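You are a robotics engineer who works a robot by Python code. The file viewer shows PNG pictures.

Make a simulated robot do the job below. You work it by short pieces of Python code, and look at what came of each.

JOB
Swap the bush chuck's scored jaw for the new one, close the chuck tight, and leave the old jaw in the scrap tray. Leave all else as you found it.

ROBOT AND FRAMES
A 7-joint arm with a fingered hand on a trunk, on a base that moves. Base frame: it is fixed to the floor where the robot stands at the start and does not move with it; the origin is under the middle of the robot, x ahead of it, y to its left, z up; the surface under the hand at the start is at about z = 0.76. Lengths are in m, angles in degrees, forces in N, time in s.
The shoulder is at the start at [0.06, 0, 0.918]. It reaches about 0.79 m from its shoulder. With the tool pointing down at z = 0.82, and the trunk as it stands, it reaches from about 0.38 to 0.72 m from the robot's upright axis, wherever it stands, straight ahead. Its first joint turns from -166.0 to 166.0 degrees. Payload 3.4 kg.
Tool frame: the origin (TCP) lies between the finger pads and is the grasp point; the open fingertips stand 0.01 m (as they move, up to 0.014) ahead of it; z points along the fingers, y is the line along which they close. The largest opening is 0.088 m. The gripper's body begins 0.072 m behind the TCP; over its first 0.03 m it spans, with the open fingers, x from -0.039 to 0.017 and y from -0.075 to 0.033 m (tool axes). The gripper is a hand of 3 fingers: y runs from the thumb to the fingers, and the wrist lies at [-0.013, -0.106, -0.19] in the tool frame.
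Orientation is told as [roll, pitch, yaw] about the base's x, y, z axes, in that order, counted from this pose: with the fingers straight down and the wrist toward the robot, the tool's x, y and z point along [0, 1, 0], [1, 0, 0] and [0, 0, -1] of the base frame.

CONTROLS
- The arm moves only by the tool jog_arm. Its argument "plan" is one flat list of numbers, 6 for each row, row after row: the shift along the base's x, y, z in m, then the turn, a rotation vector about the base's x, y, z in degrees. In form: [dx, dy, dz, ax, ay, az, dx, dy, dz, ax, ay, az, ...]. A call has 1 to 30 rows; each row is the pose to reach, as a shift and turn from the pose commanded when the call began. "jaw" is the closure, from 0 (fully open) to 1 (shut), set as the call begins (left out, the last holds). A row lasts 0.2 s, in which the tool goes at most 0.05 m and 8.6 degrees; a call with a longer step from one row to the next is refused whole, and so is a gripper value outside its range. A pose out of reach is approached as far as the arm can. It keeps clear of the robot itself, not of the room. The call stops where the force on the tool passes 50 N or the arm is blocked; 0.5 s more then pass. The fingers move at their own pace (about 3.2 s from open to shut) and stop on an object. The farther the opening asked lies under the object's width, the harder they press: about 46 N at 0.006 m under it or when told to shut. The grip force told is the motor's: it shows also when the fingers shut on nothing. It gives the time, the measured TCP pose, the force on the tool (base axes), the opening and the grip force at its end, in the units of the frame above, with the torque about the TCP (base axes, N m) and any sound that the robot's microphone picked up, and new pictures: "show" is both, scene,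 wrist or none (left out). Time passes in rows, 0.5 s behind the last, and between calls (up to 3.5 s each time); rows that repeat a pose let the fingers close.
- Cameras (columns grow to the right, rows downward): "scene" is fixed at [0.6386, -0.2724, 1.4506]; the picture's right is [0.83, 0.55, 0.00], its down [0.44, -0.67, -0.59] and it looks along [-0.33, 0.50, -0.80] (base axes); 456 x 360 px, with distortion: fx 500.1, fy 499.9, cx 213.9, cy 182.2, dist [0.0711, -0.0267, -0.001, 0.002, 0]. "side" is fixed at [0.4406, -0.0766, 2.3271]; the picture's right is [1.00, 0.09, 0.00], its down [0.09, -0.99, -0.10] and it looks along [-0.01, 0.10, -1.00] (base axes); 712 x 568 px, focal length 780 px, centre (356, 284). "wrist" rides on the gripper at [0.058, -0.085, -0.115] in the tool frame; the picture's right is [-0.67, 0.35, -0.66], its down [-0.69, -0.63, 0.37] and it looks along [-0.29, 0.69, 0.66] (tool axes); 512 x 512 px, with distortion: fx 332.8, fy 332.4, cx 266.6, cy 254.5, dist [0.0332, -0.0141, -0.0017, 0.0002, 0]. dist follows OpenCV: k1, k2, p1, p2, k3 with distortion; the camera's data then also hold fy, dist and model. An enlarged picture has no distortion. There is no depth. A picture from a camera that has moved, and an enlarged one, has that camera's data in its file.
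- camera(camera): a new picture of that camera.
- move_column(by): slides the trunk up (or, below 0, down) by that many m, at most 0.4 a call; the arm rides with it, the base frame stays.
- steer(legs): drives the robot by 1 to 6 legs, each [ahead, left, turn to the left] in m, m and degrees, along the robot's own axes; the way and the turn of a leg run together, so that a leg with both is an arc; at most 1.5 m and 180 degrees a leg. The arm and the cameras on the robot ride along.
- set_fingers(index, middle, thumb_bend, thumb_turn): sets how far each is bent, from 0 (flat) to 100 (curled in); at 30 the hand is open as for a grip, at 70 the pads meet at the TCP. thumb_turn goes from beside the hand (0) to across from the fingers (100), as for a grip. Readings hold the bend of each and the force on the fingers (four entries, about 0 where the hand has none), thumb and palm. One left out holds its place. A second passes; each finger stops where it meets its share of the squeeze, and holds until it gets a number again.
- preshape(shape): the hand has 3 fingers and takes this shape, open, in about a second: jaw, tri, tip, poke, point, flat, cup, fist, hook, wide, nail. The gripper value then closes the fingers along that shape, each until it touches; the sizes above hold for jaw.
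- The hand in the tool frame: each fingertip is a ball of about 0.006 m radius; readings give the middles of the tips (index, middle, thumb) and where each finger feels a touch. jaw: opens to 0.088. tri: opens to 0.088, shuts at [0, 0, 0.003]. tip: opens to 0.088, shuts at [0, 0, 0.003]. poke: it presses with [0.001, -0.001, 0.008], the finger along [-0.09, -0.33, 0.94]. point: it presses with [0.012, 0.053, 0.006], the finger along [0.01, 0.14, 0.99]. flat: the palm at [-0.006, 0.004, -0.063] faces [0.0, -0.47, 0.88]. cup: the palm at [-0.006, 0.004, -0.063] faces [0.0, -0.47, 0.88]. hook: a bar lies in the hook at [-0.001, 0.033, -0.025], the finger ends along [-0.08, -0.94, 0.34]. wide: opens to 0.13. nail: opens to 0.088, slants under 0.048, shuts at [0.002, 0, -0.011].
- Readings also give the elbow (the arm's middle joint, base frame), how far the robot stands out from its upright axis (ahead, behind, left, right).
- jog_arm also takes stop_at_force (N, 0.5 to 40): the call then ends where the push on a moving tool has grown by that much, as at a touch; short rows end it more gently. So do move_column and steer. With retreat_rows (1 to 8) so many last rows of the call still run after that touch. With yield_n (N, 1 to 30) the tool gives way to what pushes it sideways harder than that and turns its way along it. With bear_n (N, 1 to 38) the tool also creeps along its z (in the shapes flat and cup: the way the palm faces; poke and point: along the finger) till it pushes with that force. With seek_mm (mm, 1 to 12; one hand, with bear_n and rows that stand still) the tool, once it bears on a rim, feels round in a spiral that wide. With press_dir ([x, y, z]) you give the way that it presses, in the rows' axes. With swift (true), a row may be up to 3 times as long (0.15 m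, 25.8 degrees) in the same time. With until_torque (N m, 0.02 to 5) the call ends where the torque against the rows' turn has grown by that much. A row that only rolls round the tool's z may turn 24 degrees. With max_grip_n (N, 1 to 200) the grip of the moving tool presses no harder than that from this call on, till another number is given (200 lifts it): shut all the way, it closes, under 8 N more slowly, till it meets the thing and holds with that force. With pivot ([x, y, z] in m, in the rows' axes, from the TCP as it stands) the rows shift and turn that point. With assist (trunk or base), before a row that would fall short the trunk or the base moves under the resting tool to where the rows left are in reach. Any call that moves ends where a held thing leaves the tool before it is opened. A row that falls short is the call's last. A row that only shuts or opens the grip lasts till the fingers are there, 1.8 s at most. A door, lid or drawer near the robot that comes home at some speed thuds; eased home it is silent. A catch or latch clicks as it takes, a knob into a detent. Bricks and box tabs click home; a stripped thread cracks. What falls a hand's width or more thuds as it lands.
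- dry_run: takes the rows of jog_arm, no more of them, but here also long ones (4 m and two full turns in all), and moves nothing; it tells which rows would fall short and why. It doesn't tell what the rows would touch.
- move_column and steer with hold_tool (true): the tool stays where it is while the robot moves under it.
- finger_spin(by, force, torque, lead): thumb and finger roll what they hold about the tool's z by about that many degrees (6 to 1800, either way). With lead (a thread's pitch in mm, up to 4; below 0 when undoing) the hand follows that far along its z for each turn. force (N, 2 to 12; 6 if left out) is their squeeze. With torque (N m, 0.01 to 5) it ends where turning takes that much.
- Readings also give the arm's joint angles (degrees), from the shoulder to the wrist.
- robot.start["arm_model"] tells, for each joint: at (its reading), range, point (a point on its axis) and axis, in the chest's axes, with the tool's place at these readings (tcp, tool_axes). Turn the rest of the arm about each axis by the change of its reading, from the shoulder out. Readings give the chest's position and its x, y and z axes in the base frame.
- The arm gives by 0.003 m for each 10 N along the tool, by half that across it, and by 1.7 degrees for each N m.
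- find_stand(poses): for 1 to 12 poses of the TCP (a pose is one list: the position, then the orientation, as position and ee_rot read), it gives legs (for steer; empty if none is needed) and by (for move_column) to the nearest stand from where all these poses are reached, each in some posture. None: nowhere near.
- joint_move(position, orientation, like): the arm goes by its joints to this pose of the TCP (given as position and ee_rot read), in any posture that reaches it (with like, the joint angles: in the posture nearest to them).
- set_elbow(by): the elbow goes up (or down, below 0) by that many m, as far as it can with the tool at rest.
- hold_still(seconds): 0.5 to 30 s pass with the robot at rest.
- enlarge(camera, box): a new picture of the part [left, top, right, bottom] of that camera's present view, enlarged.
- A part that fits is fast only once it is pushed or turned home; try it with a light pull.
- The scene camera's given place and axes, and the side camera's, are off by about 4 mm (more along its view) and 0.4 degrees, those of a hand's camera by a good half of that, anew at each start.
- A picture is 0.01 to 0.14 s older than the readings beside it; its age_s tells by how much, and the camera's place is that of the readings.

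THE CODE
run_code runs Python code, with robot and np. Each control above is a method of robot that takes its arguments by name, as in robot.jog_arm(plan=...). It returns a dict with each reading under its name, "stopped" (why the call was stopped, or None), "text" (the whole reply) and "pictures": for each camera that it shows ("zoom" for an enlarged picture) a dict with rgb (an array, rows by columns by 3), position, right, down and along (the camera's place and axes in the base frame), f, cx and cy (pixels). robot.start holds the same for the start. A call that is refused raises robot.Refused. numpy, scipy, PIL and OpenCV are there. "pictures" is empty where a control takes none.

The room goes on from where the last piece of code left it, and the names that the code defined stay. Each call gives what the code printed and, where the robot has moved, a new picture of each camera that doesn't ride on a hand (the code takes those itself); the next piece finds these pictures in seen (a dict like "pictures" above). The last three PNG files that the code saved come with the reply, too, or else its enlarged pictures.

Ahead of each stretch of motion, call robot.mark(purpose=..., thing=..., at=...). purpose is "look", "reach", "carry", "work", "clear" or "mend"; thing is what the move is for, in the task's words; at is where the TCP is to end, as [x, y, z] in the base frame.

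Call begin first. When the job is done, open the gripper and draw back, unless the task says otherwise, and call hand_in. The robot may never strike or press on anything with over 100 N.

Request:
begin()

```text
The code runs in /workdir/runs/start0.
t: 0.0
position: [0.4275, 0.0782, 1.0208]
ee_rot: [0.0, 0.0, -0.1]
contact_force: [-0.9, 0.0, 0.9]
wrist_torque: [0.01, 0.02, 0.04]
grip_width: 0.0878
finger_force: 0.0
shape: jaw
bend: [30.0, 30.0, 30.0, 97.0]
finger forces: [0.1, 0.0, 0.1, 0.1, 0.1, 0.1]
fingertips: [[0.006, 0.0487, 0.002], [-0.0094, 0.0501, 0.0026], [-0.0004, -0.0501, 0.0013]]
joint angles: [-1.4, -16.6, 10.0, 106.7, -5.4, 53.5, 13.8]
elbow: [0.019, 0.0052, 1.1783]
trunk travel left (down, up): [-0.391, 0.199]
robot x, y, heading: [-0.0037, 0.0031, 0.1]
stands out: [0.491, 0.245, 0.237, 0.237]
chest position: [-0.0001, -0.0008, 0.9177]
chest axes: [[1.0, 0.0, 0.0006], [0.0, 1.0, -0.0006], [-0.0006, 0.0006, 1.0]]
at 0 s; pictures: scene, side
```

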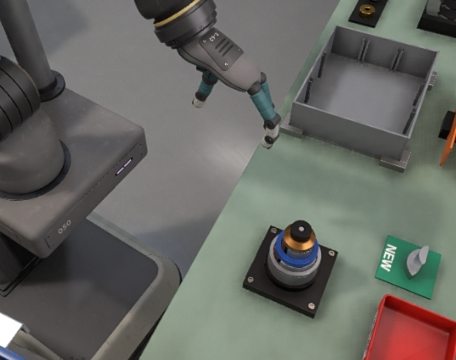

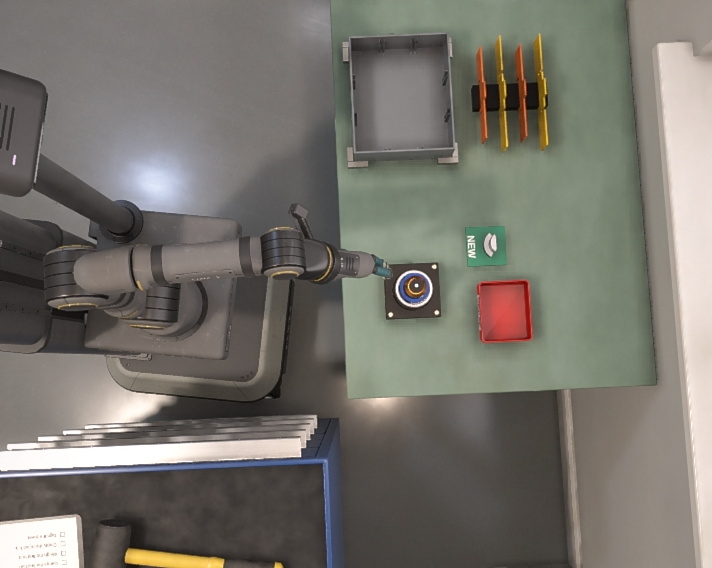

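```python
from PIL import Image
def sv(r,name,key='zoom'):
    p=r['pictures'][key]; Image.fromarray(np.asarray(p['rgb']).astype('uint8')).save(name); return p
z1=sv(robot.enlarge(camera='scene',box=[245,205,345,305]),'a.png')
z2=sv(robot.enlarge(camera='side',box=[375,250,455,330]),'b.png')
z3=sv(robot.enlarge(camera='scene',box=[370,225,450,305]),'c.png')
print({k:v for k,v in z1.items() if k!='rgb'}, z1['rgb'].shape)
print(robot.start.keys()); print(robot.start['arm_model'])
```

```text
{'position': array([ 0.6386, -0.2724,  1.4506]), 'right': array([0.835 , 0.5502, 0.    ]), 'down': array([ 0.4425, -0.6716, -0.5943]), 'along': array([-0.327 ,  0.4962, -0.8043]), 'f': 1805.2, 'cx': -63.1, 'cy': -82.1, 'age_s': 0.096} (360, 456, 3)
dict_keys(['stopped', 'text', 't', 'position', 'ee_rot', 'contact_force', 'wrist_torque', 'grip_width', 'finger_force', 'shape', 'bend', 'finger forces', 'fingertips', 'joint angles', 'elbow', 'trunk travel left (down, up)', 'robot x, y, heading', 'stands out', 'chest position', 'chest axes', 'pictures', 'arm_model'])
{'at': [-1.43, -16.65, 10.04, 106.7, -5.38, 53.5, 13.78], 'range': [[-164.0, 164.0], [-84.0, 118.0], [-147.0, 147.0], [2.0, 147.0], [-164.0, 164.0], [-115.0, 115.0], [-172.0, 172.0]], 'point': [[0.0605, -0.0005, -0.1532], [0.0606, -0.0006, 0.0003], [0.0382, -0.0012, 0.0752], [0.0183, 0.0042, 0.2595], [0.1157, 0.0249, 0.2931], [0.323, 0.0654, 0.292], [0.3651, 0.0654, 0.236]], 'axis': [[-0.0006, 0.0006, -1.0], [-0.0249, 0.9997, 0.0007], [-0.2858, -0.0077, 0.9583], [-0.1916, 0.9802, -0.0492], [0.9815, 0.1916, -0.0056], [-0.1904, 0.9713, -0.1427], [0.6014, 0.0005, -0.799]], 'slides': [False, False, False, False, False, False, False], 'tcp': [0.4288, 0.0782, 0.1021], 'tool_axes': [[-0.0001, 1.0, 0.0006], [1.0, 0.0001, -0.0005], [-0.0005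, 0.0006, -1.0]]}
at 0 s; pictures: a.png, b.png, c.png
```

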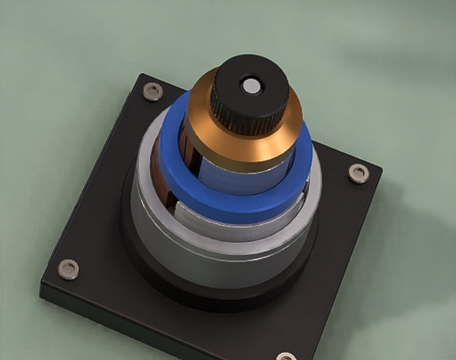

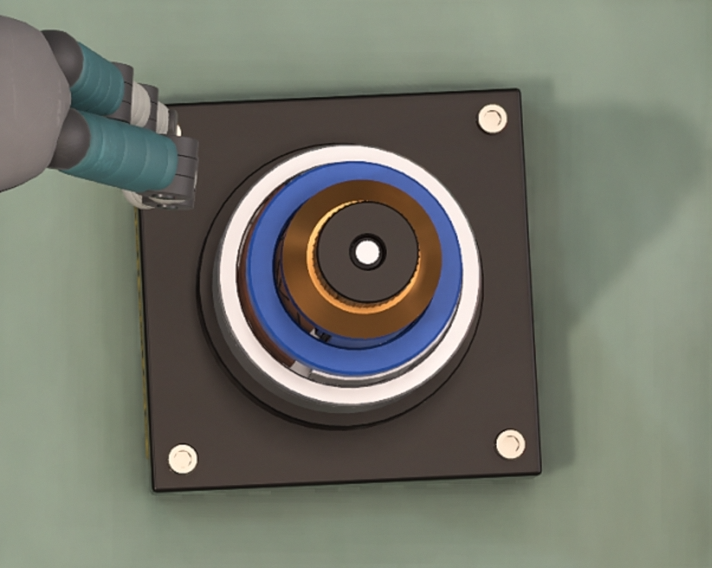

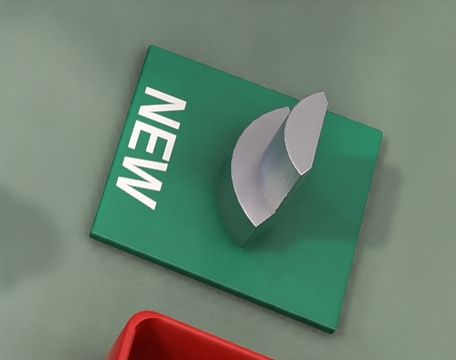

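```python
z1=sv(robot.enlarge(camera='scene',box=[260,215,336,275]),'a.png')
z2=sv(robot.enlarge(camera='scene',box=[250,245,326,305]),'b.png')
w0=sv(robot.camera(camera='wrist'),'c.png','wrist')
print({k:v for k,v in w0.items() if k!='rgb'})
```

```text
{'position': array([0.3417, 0.1377, 1.1344]), 'right': array([ 0.3492, -0.669 ,  0.6561]), 'down': array([-0.6286, -0.6865, -0.3656]), 'along': array([ 0.6949, -0.2847, -0.6602]), 'f': 332.8, 'cx': 266.6, 'cy': 254.5, 'fy': 332.4, 'dist': array([ 0.0332, -0.0141, -0.0017,  0.0002,  0.    ]), 'model': 'radial', 'age_s': 0.085}
at 0 s; pictures: a.png, b.png, c.png
```

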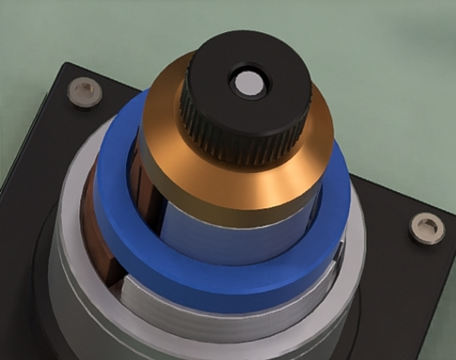

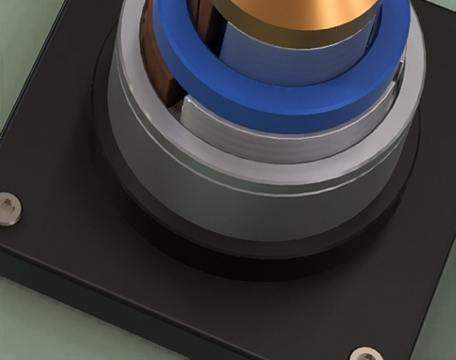

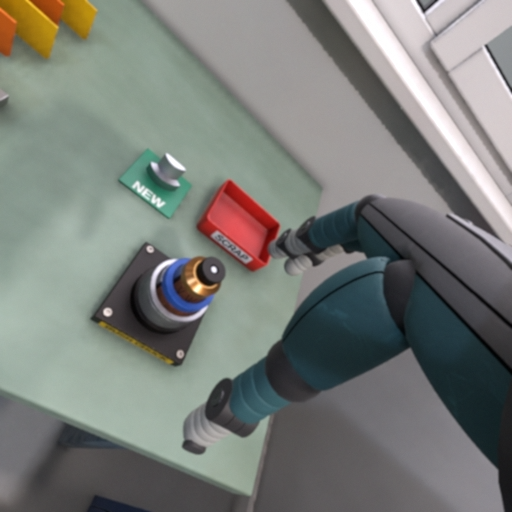

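```python
w1=sv(robot.enlarge(camera='wrist',box=[125,235,235,345]),'a.png')
w2=sv(robot.enlarge(camera='wrist',box=[92,285,187,380]),'b.png')
w3=sv(robot.enlarge(camera='wrist',box=[120,135,205,220]),'c.png')
```

```text
at 0 s; pictures: a.png, b.png, c.png
```

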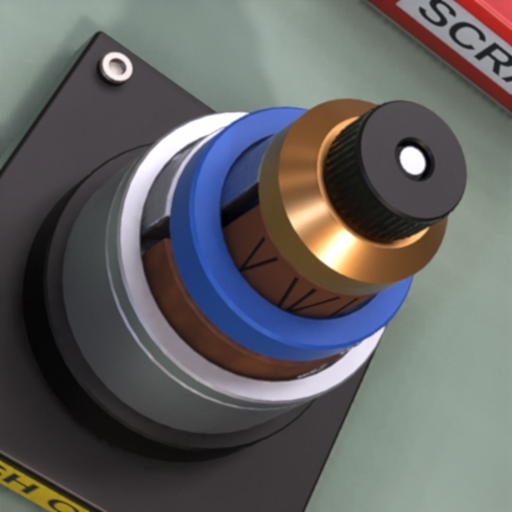

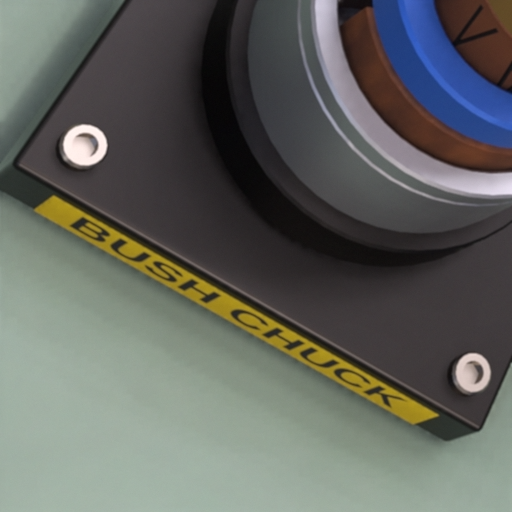

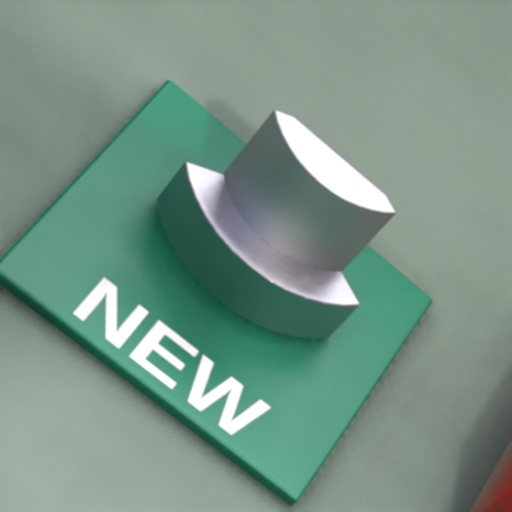

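```python
s1=sv(robot.enlarge(camera='side',box=[0,490,110,568]),'a.png')
s2=sv(robot.enlarge(camera='side',box=[455,215,525,275]),'b.png')
s3=sv(robot.enlarge(camera='side',box=[340,170,600,400]),'c.png')
for s in (s2,s3): print({k:v for k,v in s.items() if k!='rgb'})
```

```text
{'position': array([ 0.4406, -0.0766,  2.3271]), 'right': array([0.9958, 0.0919, 0.    ]), 'down': array([ 0.0915, -0.9911, -0.0963]), 'along': array([-0.0089,  0.0959, -0.9954]), 'f': 7386.7, 'cx': -912.5, 'cy': 653.2, 'age_s': 0.089}
{'position': array([ 0.4406, -0.0766,  2.3271]), 'right': array([0.9958, 0.0919, 0.    ]), 'down': array([ 0.0915, -0.9911, -0.0963]), 'along': array([-0.0089,  0.0959, -0.9954]), 'f': 1927.0, 'cx': 74.5, 'cy': 281.5, 'age_s': 0.089}
at 0 s; pictures: a.png, b.png, c.png
```

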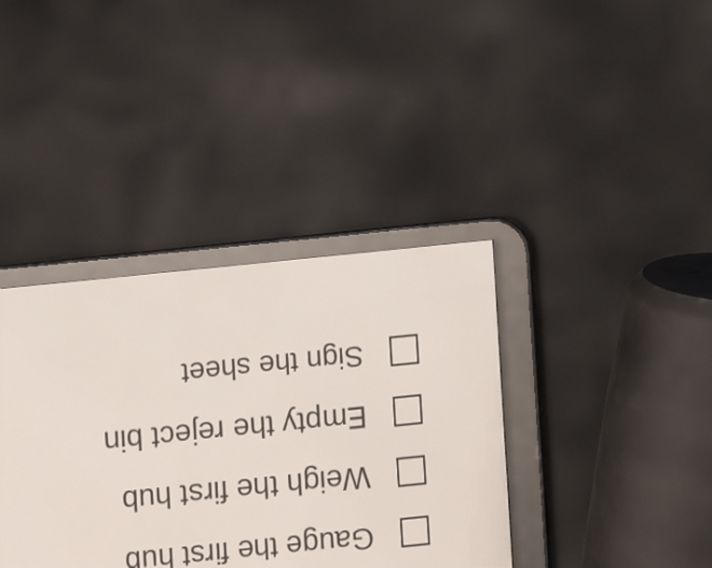

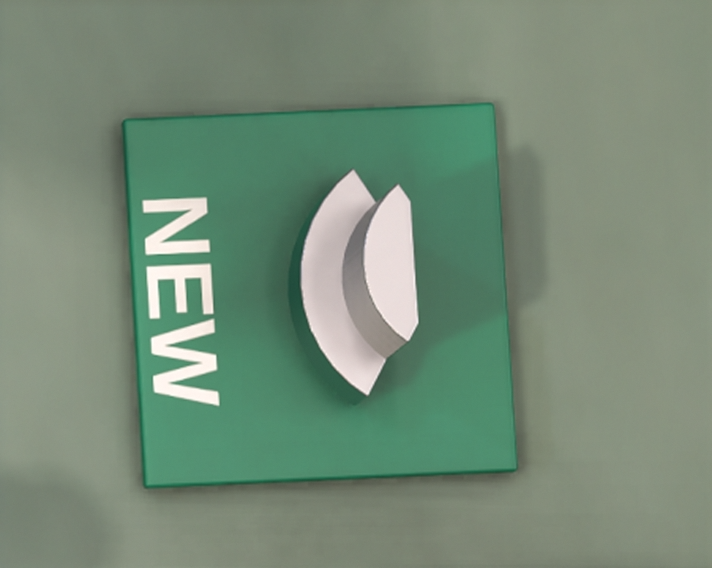

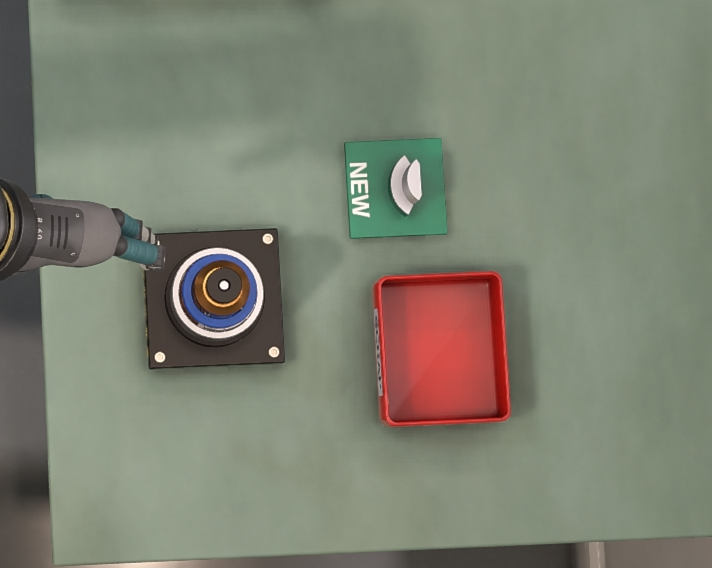

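```python
import cv2
from scipy.optimize import least_squares
from scipy.spatial.transform import Rotation as Rot
def en(cam,box): return robot.enlarge(camera=cam,box=box)['pictures']['zoom']
A=en('scene',[245,205,345,305]); B=en('side',[375,250,455,330]); C=en('scene',[370,225,450,305])
for p,n in ((A,'scene'),(C,'scene'),(z1,'scene'),(z2,'scene'),(B,'side'),(s2,'side'),(s3,'side'),(w0,'wrist'),(w1,'wrist'),(w2,'wrist'),(w3,'wrist')): p['cam']=n
corr={'scene':np.zeros(6),'side':np.zeros(6),'wrist':np.zeros(6)}
def campose(p,c=None):
    c=(corr if c is None else c)[p['cam']]
    R=np.array([p['right'],p['down'],p['along']],float).T
    u,s,vt=np.linalg.svd(R); R=u@vt
    return np.array(p['position'])+R@c[:3], R@Rot.from_rotvec(c[3:]).as_matrix()
def proj(p,X,c=None):
    o,R=campose(p,c); q=(np.asarray(X,float)-o)@R
    x=q[...,0]/q[...,2]; y=q[...,1]/q[...,2]
    if 'dist' in p:
        k1,k2,p1,p2,k3=p['dist']; r2=x*x+y*y; d=1+k1*r2+k2*r2*r2
        x,y=x*d+2*p1*x*y+p2*(r2+2*x*x), y*d+p1*(r2+2*y*y)+2*p2*x*y
    return np.stack([p['cx']+p['f']*x,p['cy']+p.get('fy',p['f'])*y],-1)
def ray(p,uv,c=None):
    o,R=campose(p,c)
    x=(uv[0]-p['cx'])/p['f']; y=(uv[1]-p['cy'])/p.get('fy',p['f'])
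    if 'dist' in p:
        x,y=cv2.undistortPoints(np.array([[[x,y]]],float),np.eye(3),np.array(p['dist']))[0,0]
    d=R@np.array([x,y,1.]); return o,d/np.linalg.norm(d)
def onz(p,uv,z):
    o,d=ray(p,uv); return o+d*(z-o[2])/d[2]
def tri(obs):
    M=np.zeros((3,3)); b=np.zeros(3)
    for p,uv in obs:
        o,d=ray(p,uv); P=np.eye(3)-np.outer(d,d); M+=P; b+=P@o
    X=np.linalg.solve(M,b)
    return X,[round(1000*np.linalg.norm(np.cross(X-ray(p,uv)[0],ray(p,uv)[1])),1) for p,uv in obs]
feat={'stud':[(A,(252,85)),(B,(367,251)),(w1,(412,160))],
'b++':[(A,(358,173)),(B,(492,118)),(w1,(116,67))],
'b--':[(A,(69,268)),(B,(182,458)),(w2,(471,373))],
'b-+':[(A,(153,91)),(w2,(83,146))],
'b+-':[(A,(286,359)),(B,(510,444))],
'c++':[(C,(382,132)),(s2,(494,102)),(w3,(169,81))],
'c+-':[(C,(334,330)),(s2,(517,469)),(w3,(431,300))],
'c--':[(C,(90,233)),(s2,(143,486)),(w3,(296,499))],
'c-+':[(C,(150,46)),(s2,(123,120))],
'jsh+':[(C,(287,107)),(s2,(353,170)),(w3,(187,163))],
'jsh-':[(C,(255,226)),(s2,(368,395)),(w3,(359,304))],
'jtop+':[(C,(323,92)),(s2,(399,184)),(w3,(276,111))],
'jtop-':[(C,(302,174)),(s2,(409,341)),(w3,(394,212))],
'jin+':[(C,(327,103)),(s2,(410,202)),(w3,(292,116))],
'jin-':[(C,(311,168)),(s2,(418,322)),(w3,(386,196))],
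}
np.set_printoptions(precision=4,suppress=True)
for k,o in feat.items(): print(k,*tri(o))
H1=en('scene',[180,65,300,160]); H1['cam']='scene'
Image.fromarray(H1['rgb']).save('a.png')
```

```text
stud [0.5419 0.0722 0.8837] [np.float64(6.3), np.float64(2.7), np.float64(3.7)]
b++ [0.5812 0.1237 0.7771] [np.float64(6.7), np.float64(2.6), np.float64(4.1)]
b-- [0.5024 0.02   0.779 ] [np.float64(6.3), np.float64(2.6), np.float64(3.7)]
b-+ [0.4908 0.1119 0.778 ] [np.float64(5.5), np.float64(5.5)]
b+- [0.5947 0.0315 0.7886] [np.float64(4.3), np.float64(4.3)]
c++ [0.7187 0.2226 0.7599] [np.float64(7.4), np.float64(3.0), np.float64(4.6)]
c+- [0.7294 0.1439 0.7603] [np.float64(7.1), np.float64(3.1), np.float64(4.2)]
c-- [0.6501 0.1327 0.7614] [np.float64(6.8), np.float64(3.2), np.float64(3.8)]
c-+ [0.6402 0.2082 0.772 ] [np.float64(4.4), np.float64(4.4)]
jsh+ [0.687  0.2021 0.7771] [np.float64(7.3), np.float64(3.1), np.float64(4.4)]
jsh- [0.6936 0.1544 0.7773] [np.float64(7.0), np.float64(3.0), np.float64(4.2)]
jtop+ [0.6928 0.1954 0.803 ] [np.float64(7.2), np.float64(3.1), np.float64(4.3)]
jtop- [0.6972 0.1629 0.8031] [np.float64(7.3), np.float64(3.2), np.float64(4.3)]
jin+ [0.6953 0.1922 0.803 ] [np.float64(7.2), np.float64(3.3), np.float64(4.1)]
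jin- [0.6989 0.1667 0.8031] [np.float64(7.1), np.float64(3.1), np.float64(4.2)]
at 0 s; pictures: a.png
```

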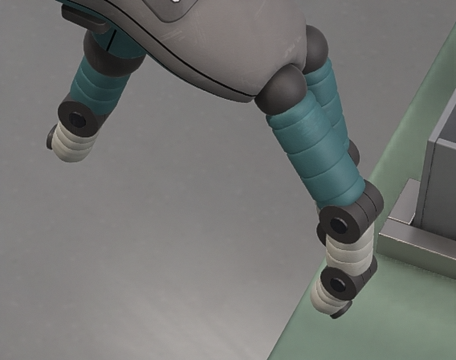

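```python
from PIL import ImageDraw
R0=np.array([[0,1,0],[1,0,0],[0,0,-1.]]).T
def Rtool(e): return Rot.from_euler('xyz',e,degrees=True).as_matrix()@R0
def tips(r): return np.array(r['position'])+np.array(r['fingertips'])@Rtool(r['ee_rot']).T
T0=tips(robot.start); print(T0)
def draw(p,name,pts=(),curves=(),scale=2,balls=()):
    im=Image.fromarray(p['rgb']); im=im.resize((im.width*scale,im.height*scale),Image.LANCZOS); d=ImageDraw.Draw(im)
    f=lambda X:(proj(p,X)+0.5)*scale-0.5
    for X in pts:
        u,v=f(X); d.line([u-5,v,u+5,v],fill=(255,0,0)); d.line([u,v-5,u,v+5],fill=(255,0,0))
    for X in balls:
        u,v=f(X); rr=0.006*p['f']*scale/((X-p['position'])@p['along']); d.ellipse([u-rr,v-rr,u+rr,v+rr],outline=(255,255,0))
    for c in curves:
        for u,v in f(c): d.point([u,v],fill=(255,0,0)); d.point([u+1,v],fill=(255,255,0))
    im.save(name)
wt=en('wrist',[165,385,255,475]); wt['cam']='wrist'
wf=en('wrist',[255,205,345,295]); wf['cam']='wrist'
draw(H1,'a.png',T0,balls=T0); draw(wt,'b.png',T0,balls=T0,scale=1); draw(wf,'c.png',T0,balls=T0,scale=1)
```

```text
[[0.4762 0.0841 1.0188]
 [0.4776 0.0687 1.0182]
 [0.3774 0.0779 1.0195]]
at 0 s; pictures: a.png, b.png, c.png
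```

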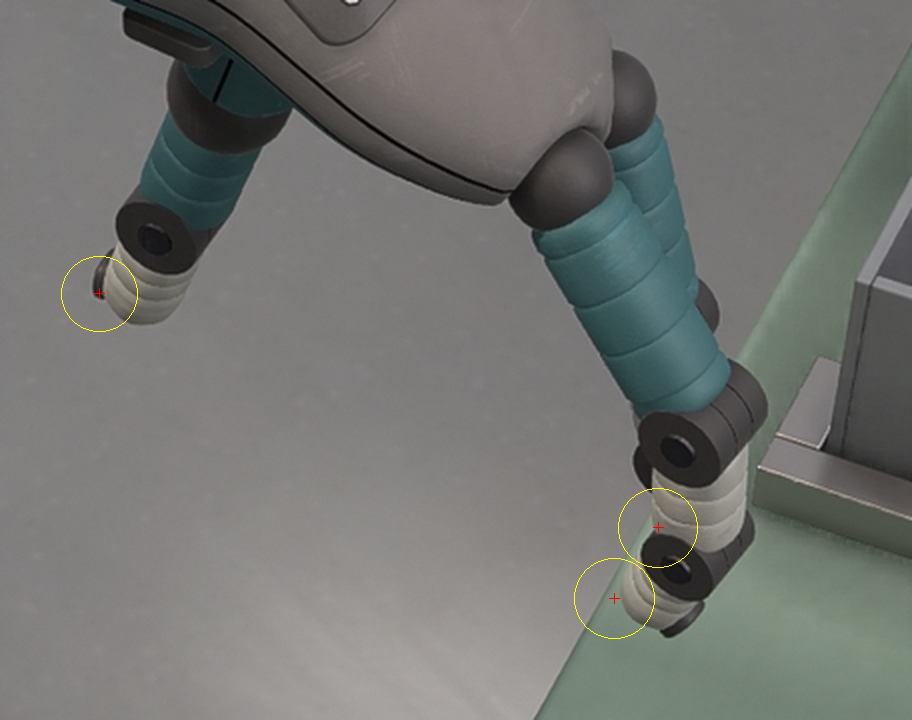

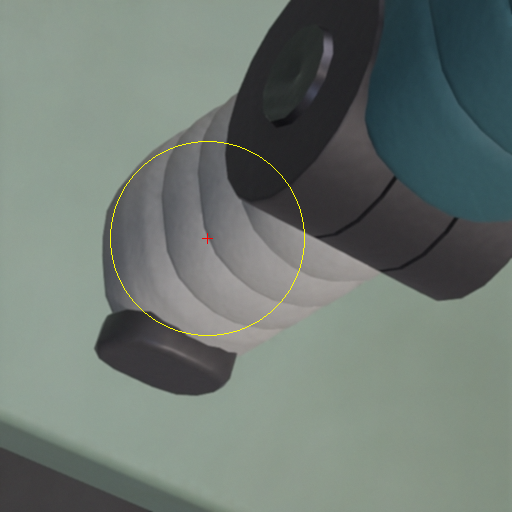

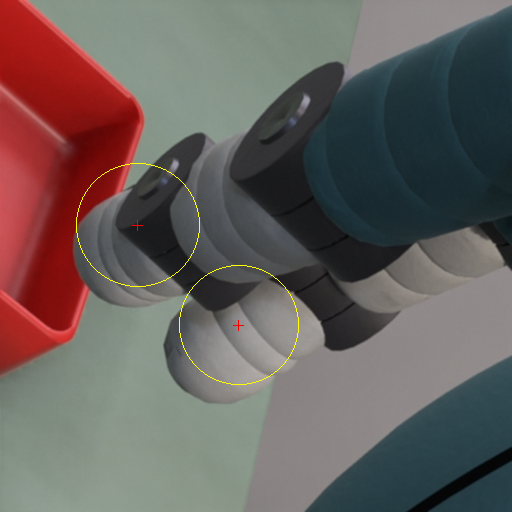

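```python
known=[(H1,(143/2,286/2),T0[2],2.5),(H1,(661/2,590/2),T0[1],2.5),(wt,(199,257),T0[2],6),(wf,(223,345),T0[1],4),(wf,(133,248),T0[0],4)]
def bundle():
    keys=list(feat); X0=np.array([tri(feat[k])[0] for k in keys]); cams=['scene','side','wrist']
    def res(x):
        c={n:x[6*i:6*i+6] for i,n in enumerate(cams)}; X=x[18:].reshape(-1,3); r=[]
        for n in cams:
            s=0.6 if n=='wrist' else 1
            r+=list(c[n][:3]/(np.array([.003,.003,.005])*s))+list(c[n][3:]/(np.radians(.35)*s))
        for k,Xk in zip(keys,X):
            for p,uv in feat[k]:
                dist=np.linalg.norm(Xk-p['position']); sg=np.hypot(1.0,0.00025*p['f']/dist)
                r+=list((proj(p,Xk,c)-uv)/sg)
        for p,uv,Xk,sg in known: r+=list((proj(p,Xk,c)-uv)/sg)
        D=dict(zip(keys,X))
        for g in (['b++','b--','b-+','b+-'],['c++','c--','c-+','c+-']):
            z=np.array([D[k][2] for k in g]); r+=list((z-z.mean())/0.0002)
        return np.array(r)
    s=least_squares(res,np.r_[np.concatenate([corr[n] for n in cams]),X0.ravel()],x_scale=0.001,loss='soft_l1',f_scale=2)
    for i,n in enumerate(cams): corr[n]=s.x[6*i:6*i+6]; print(n,corr[n][:3]*1000,np.degrees(corr[n][3:]))
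    cov=np.linalg.inv(s.jac.T@s.jac); sd=np.sqrt(np.diag(cov))[18:].reshape(-1,3)
    D=dict(zip(keys,s.x[18:].reshape(-1,3)))
    for k,e in zip(keys,sd): print(k,D[k],(e*1000).round(1),[float(v) for v in tri(feat[k])[1]])
    return D
P=bundle()
```

```text
scene [-2.5889  0.9598  1.6049] [-0.0136 -0.4084 -0.0473]
side [ 0.3718 -0.6027  0.9412] [ 0.0171  0.0031 -0.2191]
wrist [ 0.9719 -1.6915 -2.0144] [0.1377 0.0049 0.1915]
stud [0.5402 0.0717 0.8847] [0.7 0.6 1. ] [0.1, 0.1, 0.0]
b++ [0.5791 0.1232 0.779 ] [0.9 0.8 1.5] [0.2, 0.1, 0.1]
b-- [0.5011 0.0195 0.779 ] [0.8 0.8 1.5] [0.2, 0.2, 0.1]
b-+ [0.4881 0.1103 0.779 ] [0.7 0.7 1.5] [0.0, 0.0]
b+- [0.5919 0.0326 0.779 ] [1.  0.9 1.5] [0.1, 0.1]
c++ [0.7155 0.2219 0.7628] [1.4 1.1 1.7] [0.1, 0.2, 0.3]
c+- [0.7265 0.1437 0.7628] [1.4 1.  1.7] [0.1, 0.1, 0.0]
c-- [0.6478 0.1325 0.7629] [1.1 0.9 1.7] [0.4, 0.3, 0.5]
c-+ [0.6368 0.2106 0.7628] [1.1 1.  1.7] [0.1, 0.1]
jsh+ [0.684  0.2016 0.7795] [1.2 1.  1.7] [0.0, 0.0, 0.0]
jsh- [0.6909 0.154  0.7795] [1.2 1.  1.7] [0.1, 0.1, 0.0]
jtop+ [0.6898 0.1948 0.8054] [1.2 1.  1.5] [0.1, 0.1, 0.1]
jtop- [0.6944 0.1625 0.8053] [1.2 1.  1.5] [0.3, 0.2, 0.2]
jin+ [0.6923 0.1917 0.8053] [1.2 1.  1.5] [0.1, 0.3, 0.2]
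jin- [0.696  0.1663 0.8054] [1.2 1.  1.5] [0.1, 0.1, 0.1]
at 0 s; pictures: none, as the robot has not moved
```

```python
CX=np.array([0.5401,0.0715])
def circ(r,z,c=None,n=200,a0=0,a1=360):
    c=CX if c is None else c
    t=np.radians(np.linspace(a0,a1,n)); return np.c_[c[0]+r*np.cos(t),c[1]+r*np.sin(t),np.full(n,z)]
def fitc(obs,r0,z0,c=None,free=False):
    c=CX if c is None else np.array(c)
    def res(x):
        cc=x[2:4] if free else c
        return [np.linalg.norm(onz(p,uv,x[1])[:2]-cc)-x[0] for p,l in obs for uv in l]
    s=least_squares(res,[r0,z0]+(list(c) if free else []),x_scale=.001); return s.x,(s.fun*1000).round(1)
print('nut top',fitc([(B,[(318,251),(418,251),(367,201),(367,302)]),(w1,[(360,160),(466,165),(410,100),(415,221)]),(z1,[(187,82),(311,84),(249,30),(249,137)])],.013,.885))
print('nut bot',fitc([(B,[(313,260),(360,308)]),(w1,[(324,178),(385,243),(340,222)]),(z1,[(180,113),(243,168),(200,152)])],.013,.87))
print('cone outer top',fitc([(B,[(283,258),(441,258),(362,180),(362,338)]),(w1,[(273,185),(362,281),(300,255),(350,99)]),(z1,[(143,125),(334,130),(238,210)])],.021,.86))
print('cone outer bot',fitc([(w1,[(259,195),(350,293),(285,262)]),(z1,[(235,226),(170,202),(300,203)])],.021,.855))
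print('ring top outer',fitc([(B,[(249,268),(355,162),(355,374)]),(w1,[(185,215),(310,347),(225,310)]),(z1,[(99,178),(228,290),(350,182)])],.029,.835))
print('ring top inner',fitc([(B,[(275,268),(355,349)]),(w1,[(220,215),(315,319),(250,288)]),(z1,[(126,180),(228,266),(312,222)])],.022,.835))
print('ring bot outer',fitc([(w1,[(170,225),(295,361),(210,322)]),(z1,[(225,312),(130,275),(310,280)])],.029,.83))
print('sleeve top outer',fitc([(B,[(219,275),(478,272),(348,146),(350,404)]),(w1,[(120,245),(270,402),(165,355)]),(z1,[(62,215),(215,343),(365,225)])],.035,.82))
print('sleeve top inner',fitc([(B,[(237,275),(350,387)]),(w1,[(141,245),(275,380),(180,338)]),(z1,[(80,215),(215,329)])],.031,.82))
print('shoulder',fitc([(z1,[(126,277),(220,314)]),(w1,[(168,238)])],.029,.82))
```

```text
nut top (array([0.0134, 0.885 ]), array([-0.7,  0. , -0.1, -0.2, -0.4,  0.1,  0.4,  0.1,  0.1,  0.1, -0.3,
        0.8]))
nut bot (array([0.0133, 0.8705]), array([-0.3,  0.3, -0.7,  0.1,  0.3, -0.1,  0.2,  0.2]))
cone outer top (array([0.0212, 0.8649]), array([-0.6,  0. , -0.2, -0.2,  0.2, -0.9,  1.2,  0.5, -0.3,  0.5, -0.3]))
cone outer bot (array([0.0198, 0.8553]), array([-0.4,  0.1,  0.2, -0.2,  0.4, -0.1]))
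ring top outer (array([0.0286, 0.8407]), array([-0.4, -0.1,  0.2,  0.5, -0.6,  0.7, -0.2, -0.7,  0.6]))
ring top inner (array([0.022 , 0.8417]), array([-0.7,  0.2, -0.5, -0.1, -0. ,  0.4,  0.4,  0.2]))
ring bot outer (array([0.0283, 0.8308]), array([-0.4,  0.3, -0.1,  0. ,  0.6, -0.4]))
sleeve top outer (array([0.0354, 0.8232]), array([ 0.1, -0.2, -0.5,  0.4,  0.6,  0.8,  1.7,  0.1, -3. ,  0.1]))
sleeve top inner (array([0.031 , 0.8239]), array([-0.4,  0.1,  0.5,  0.2,  1.1,  0.3, -1.8]))
shoulder (array([0.0403, 0.8528]), array([-0. ,  0.1, -0. ]))
at 0 s; pictures: none, as the robot has not moved
```

```python
model=[(.013,.885),(.013,.871),(.021,.863),(.021,.858),(.029,.840),(.0215,.840),(.029,.832),(.0355,.824),(.031,.824)]
cur=[circ(r,z,n=120) for r,z in model]
draw(z1,'a.png',curves=cur); draw(w1,'b.png',curves=cur); draw(B,'c.png',curves=cur)
```

```text
at 0 s; pictures: a.png, b.png, c.png
```

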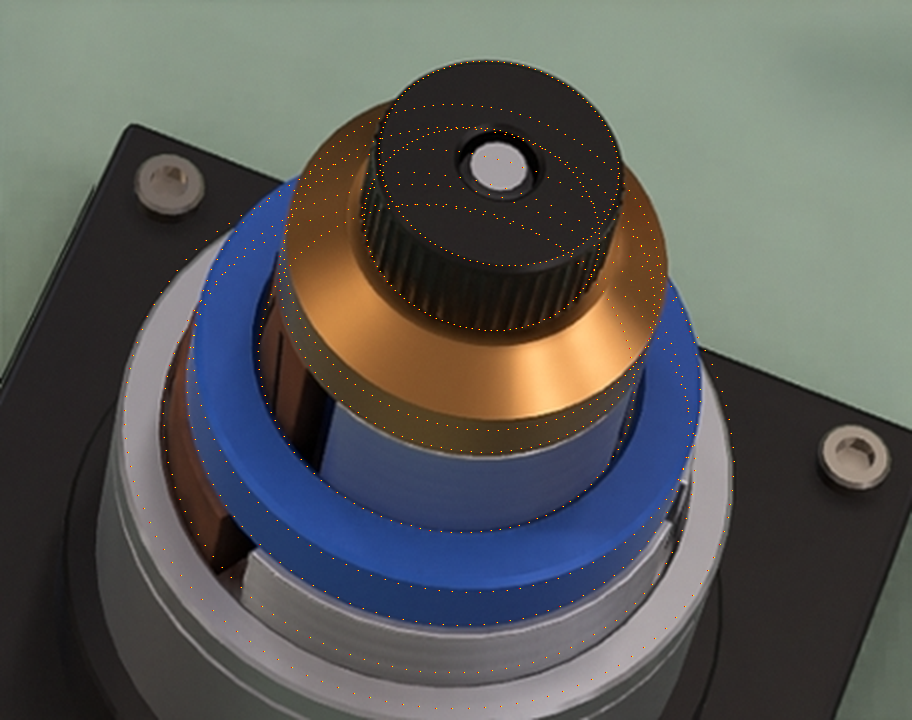

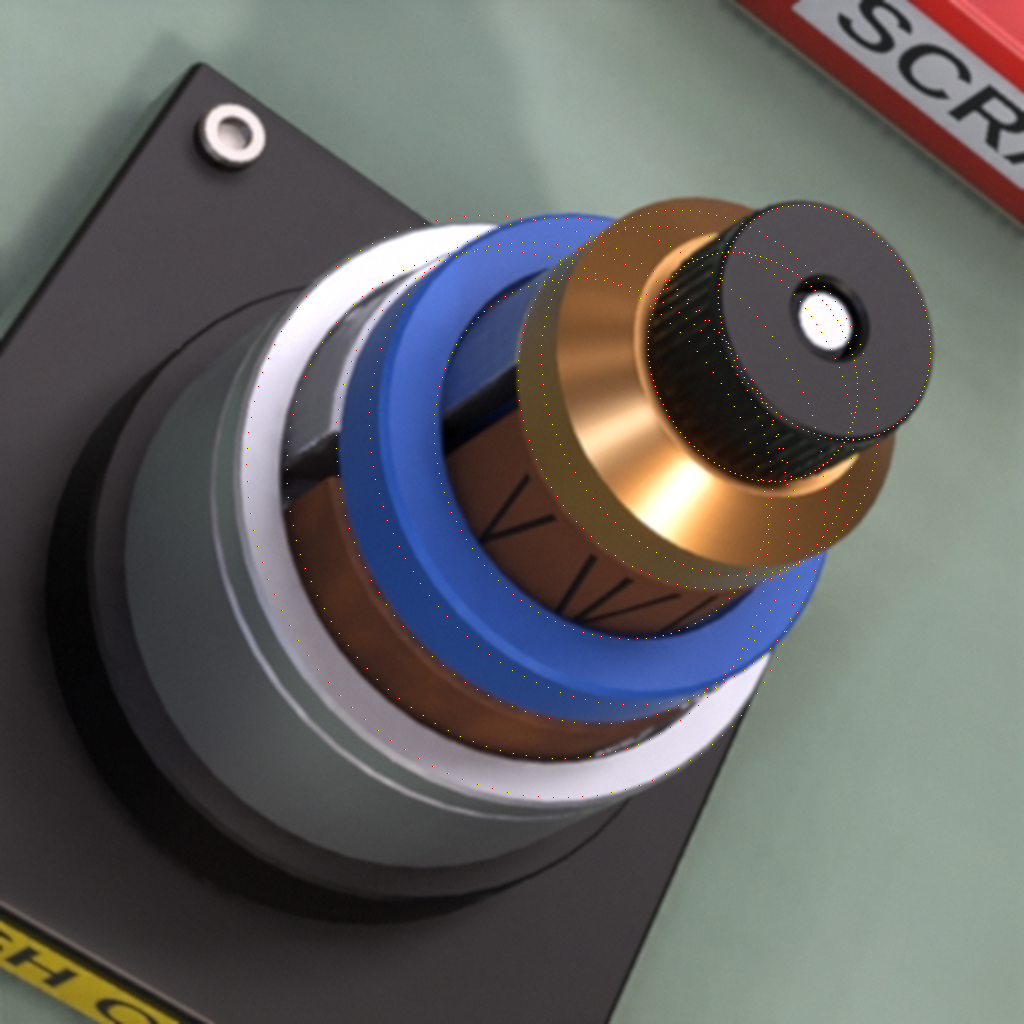

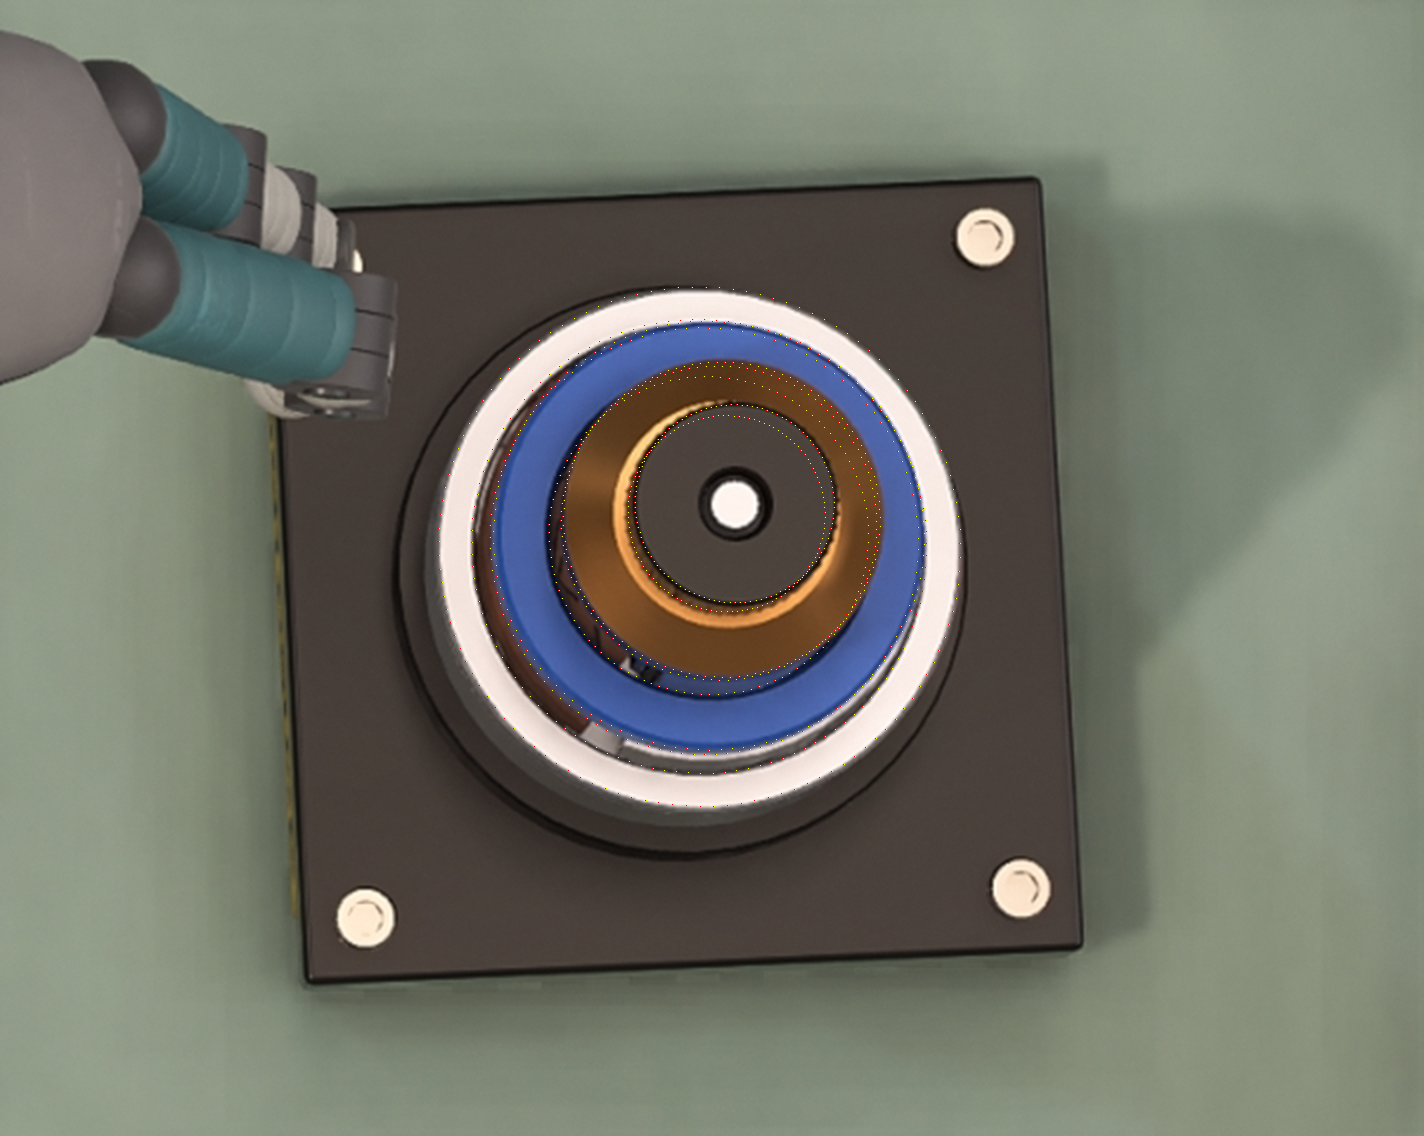

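```python
last=robot.start
def rep(r,full=False):
    global last; last=r
    if full: print(r['text']); return r
    print('t',r['t'],'pos',r['position'],'rot',r['ee_rot'],'F',r['contact_force'],'T',r['wrist_torque'],'w',r['grip_width'],'gf',r['finger_force'],'ff',r['finger forces'],'stop',r['stopped'])
    ex={k:v for k,v in r.items() if k not in robot.start}
    if ex: print('   ',ex)
    return r
def path(wps,rot=None,v=0.03,blend=0.02,nmin=2,rotspan=(0,1)):
    p0=np.array(last['position']); pts=[p0]+[np.array(w,float) for w in wps]
    dense=[pts[0]]
    for i in range(1,len(pts)-1):
        a,b,c=pts[i-1:i+2]; d1=min(blend,np.linalg.norm(b-a)/2); d2=min(blend,np.linalg.norm(c-b)/2)
        s=b+(a-b)/np.linalg.norm(a-b)*d1; e=b+(c-b)/np.linalg.norm(c-b)*d2
        for t in np.linspace(0,1,9): dense.append((1-t)**2*s+2*t*(1-t)*b+t*t*e)
    dense.append(pts[-1]); dense=np.array(dense); L=np.r_[0,np.cumsum(np.linalg.norm(np.diff(dense,axis=0),axis=1))]
    rv=np.zeros(3) if rot is None else Rot.from_matrix(Rtool(rot)@Rtool(last['ee_rot']).T).as_rotvec(degrees=True)
    n=int(min(30,max(nmin,np.ceil(1.5*L[-1]/v),np.ceil(1.5*np.linalg.norm(rv)/7/(rotspan[1]-rotspan[0])))))
    rows=[]
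    for t in np.arange(1,n+1)/n:
        s=3*t*t-2*t**3; q=np.clip((s-rotspan[0])/(rotspan[1]-rotspan[0]),0,1)
        rows.append(list(np.array([np.interp(s*L[-1],L,dense[:,k]) for k in range(3)])-p0)+list(rv*q))
    return rows
def flat(rows): return [float(x) for r in rows for x in r]
def go(wps,rot=None,v=0.03,blend=0.02,nmin=2,rotspan=(0,1),**kw):
    return rep(robot.jog_arm(plan=flat(path(wps,rot,v,blend,nmin,rotspan)),**kw))
def cam(n):
    p=robot.camera(camera=n)['pictures'][n]; p['cam']=n; return p
def look(n,X,half):
    p=cam(n); u,v=proj(p,X); h=half*p['f']/((np.array(X)-p['position'])@p['along']); Hh,W=p['rgb'].shape[:2]
    q=en(n,[int(max(0,u-h)),int(max(0,v-h)),int(min(W,u+h)),int(min(Hh,v+h))]); q['cam']=n; return q
def save(p,name): Image.fromarray(p['rgb']).save(name)
robot.mark(purpose='reach',thing="the chuck's knurled nut",at=[0.5401,0.0715,0.882])
rep(robot.preshape(shape='tip'))
r=go([[0.535,0.072,0.96],[0.5401,0.0715,0.908]],rot=[0,0,0],jaw=0.48,blend=0.05,v=0.035)
print(r['text'])
T=tips(r)
w4=look('wrist',[0.5401,0.0715,0.885],0.045); w5=cam('wrist'); sc4=look('scene',[0.5401,0.0715,0.89],0.045)
draw(w4,'a.png',T,cur,balls=T); save(w5,'b.png'); draw(sc4,'c.png',T,balls=T)
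```

```text
t 0.9 pos [0.4274, 0.078, 1.0207] rot [-0.1, -0.1, -0.1] F [-0.6, 0.4, 0.0] T [0.01, 0.03, -0.02] w 0.0878 gf 0.1 ff [0.0, 0.0, 0.0, 0.0, 0.0, 0.0] stop None
t 3.0 pos [0.541, 0.0722, 0.9073] rot [-0.1, -0.1, -0.1] F [-1.3, 0.8, 0.6] T [0.03, -0.01, 0.0] w 0.0456 gf 0.1 ff [0.0, 0.1, 0.1, 0.0, 0.0, 0.0] stop None
    {"joints allow a turn about the tool's z of": [110.0, -120.0]}
t: 3.0
position: [0.541, 0.0722, 0.9073]
ee_rot: [-0.1, -0.1, -0.1]
contact_force: [-1.3, 0.8, 0.6]
wrist_torque: [0.03, -0.01, 0.0]
grip_width: 0.0456
finger_force: 0.1
shape: tip
bend: [49.0, 93.0, 50.0, 100.0]
finger forces: [0.0, 0.1, 0.1, 0.0, 0.0, 0.0]
fingertips: [[-0.0003, 0.0289, 0.0028], [-0.0083, -0.0028, -0.0387], [-0.0003, -0.0291, 0.0023]]
joint angles: [-0.7, 9.4, 9.2, 100.5, -12.7, 34.1, 17.4]
elbow: [0.1362, 0.0037, 1.1704]
joints allow a turn about the tool's z of: [110.0, -120.0]
trunk travel left (down, up): [-0.391, 0.199]
robot x, y, heading: [-0.0037, 0.0031, 0.1]
stands out: [0.587, 0.245, 0.237, 0.237]
chest position: [0.0002, -0.0008, 0.9177]
chest axes: [[1.0, 0.0, 0.0003], [0.0, 1.0, -0.0006], [-0.0003, 0.0006, 1.0]]
at 3 s; pictures: scene, side, a.png, b.png, c.png
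```

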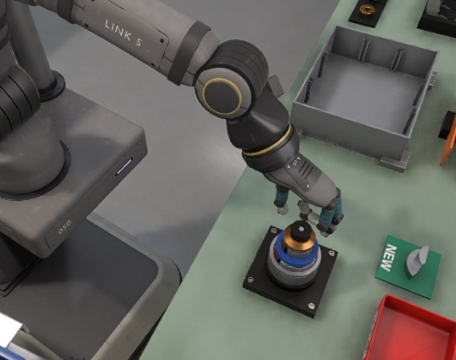

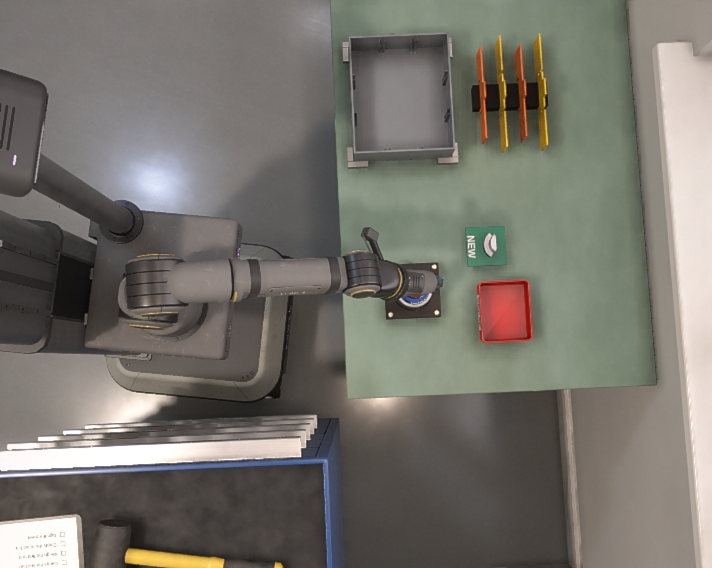

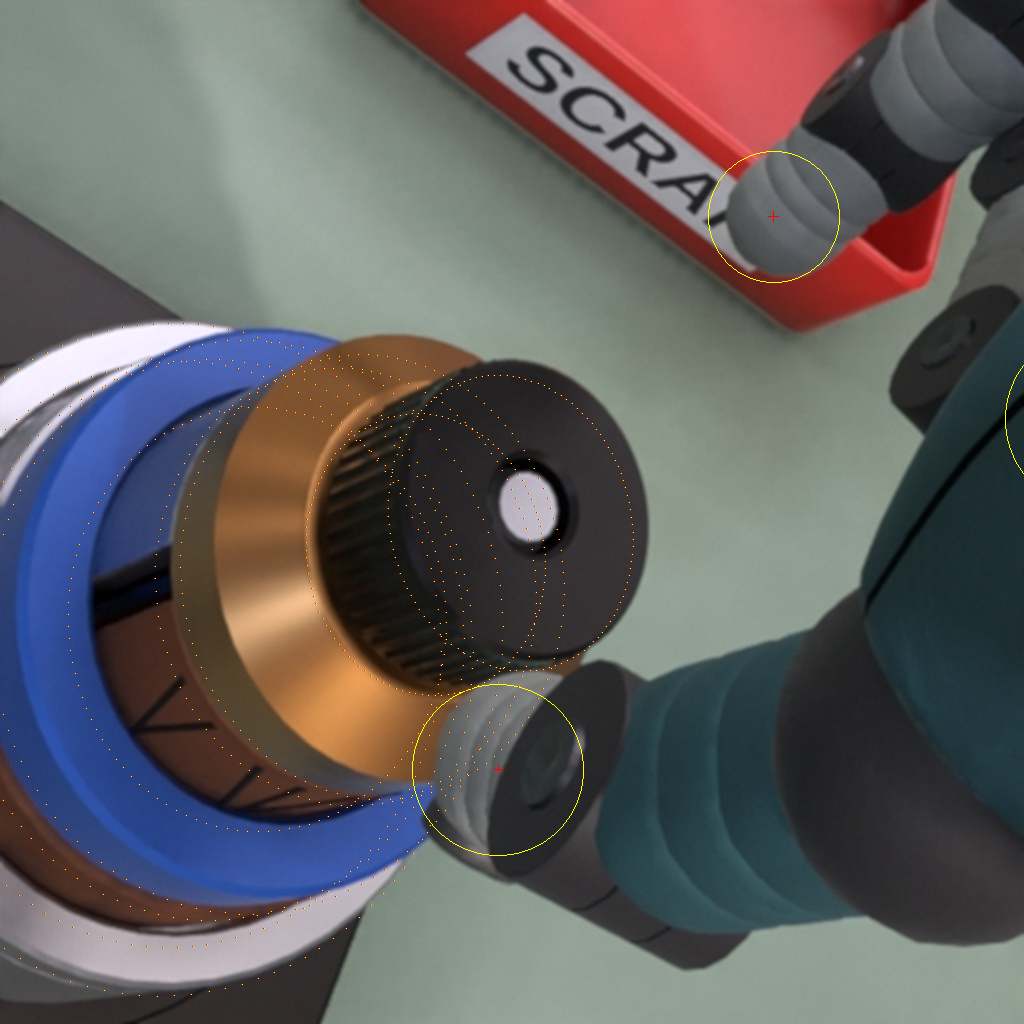

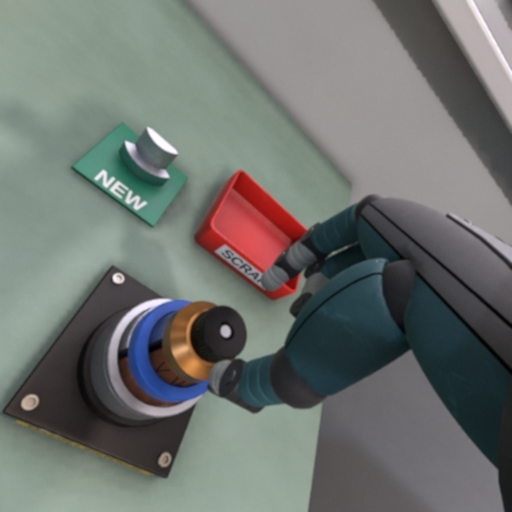

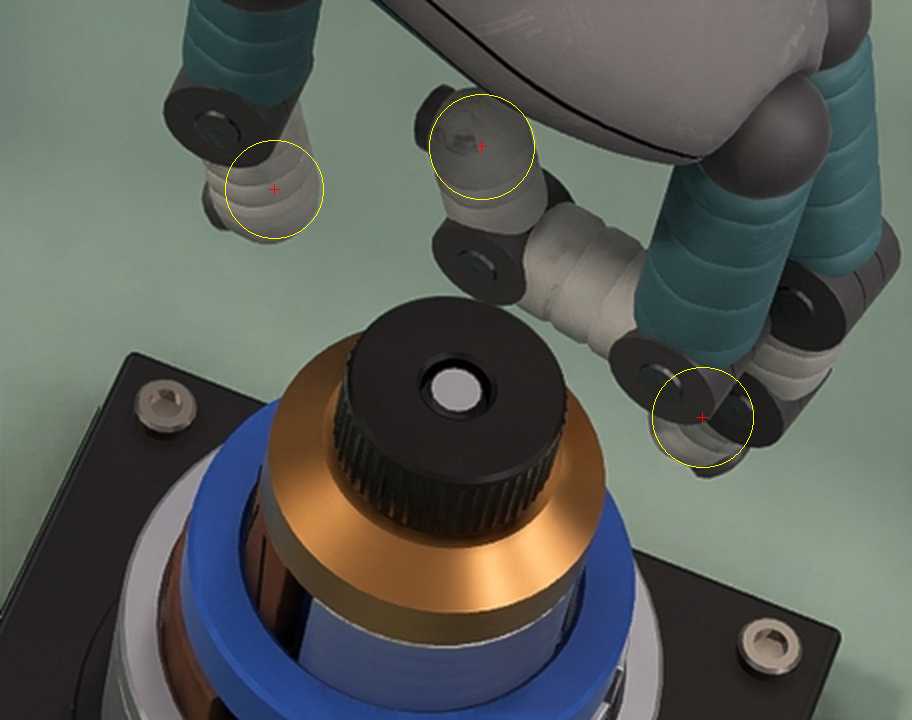

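```python
w6=look('wrist',[0.68,0.177,0.775],0.065); w7=look('wrist',[0.52,0.08,0.779],0.085)
draw(w6,'a.png',[P[k] for k in P if k[0] in 'cj']); draw(w7,'b.png',[P[k] for k in P if k[0]=='b'])
print(w4['position'],w4['along'],w6['position'],w6['along'])
```

```text
[0.456  0.1307 1.0216] [ 0.6946 -0.2865 -0.6599] [0.456  0.1307 1.0216] [ 0.6946 -0.2865 -0.6599]
at 3 s; pictures: a.png, b.png
```

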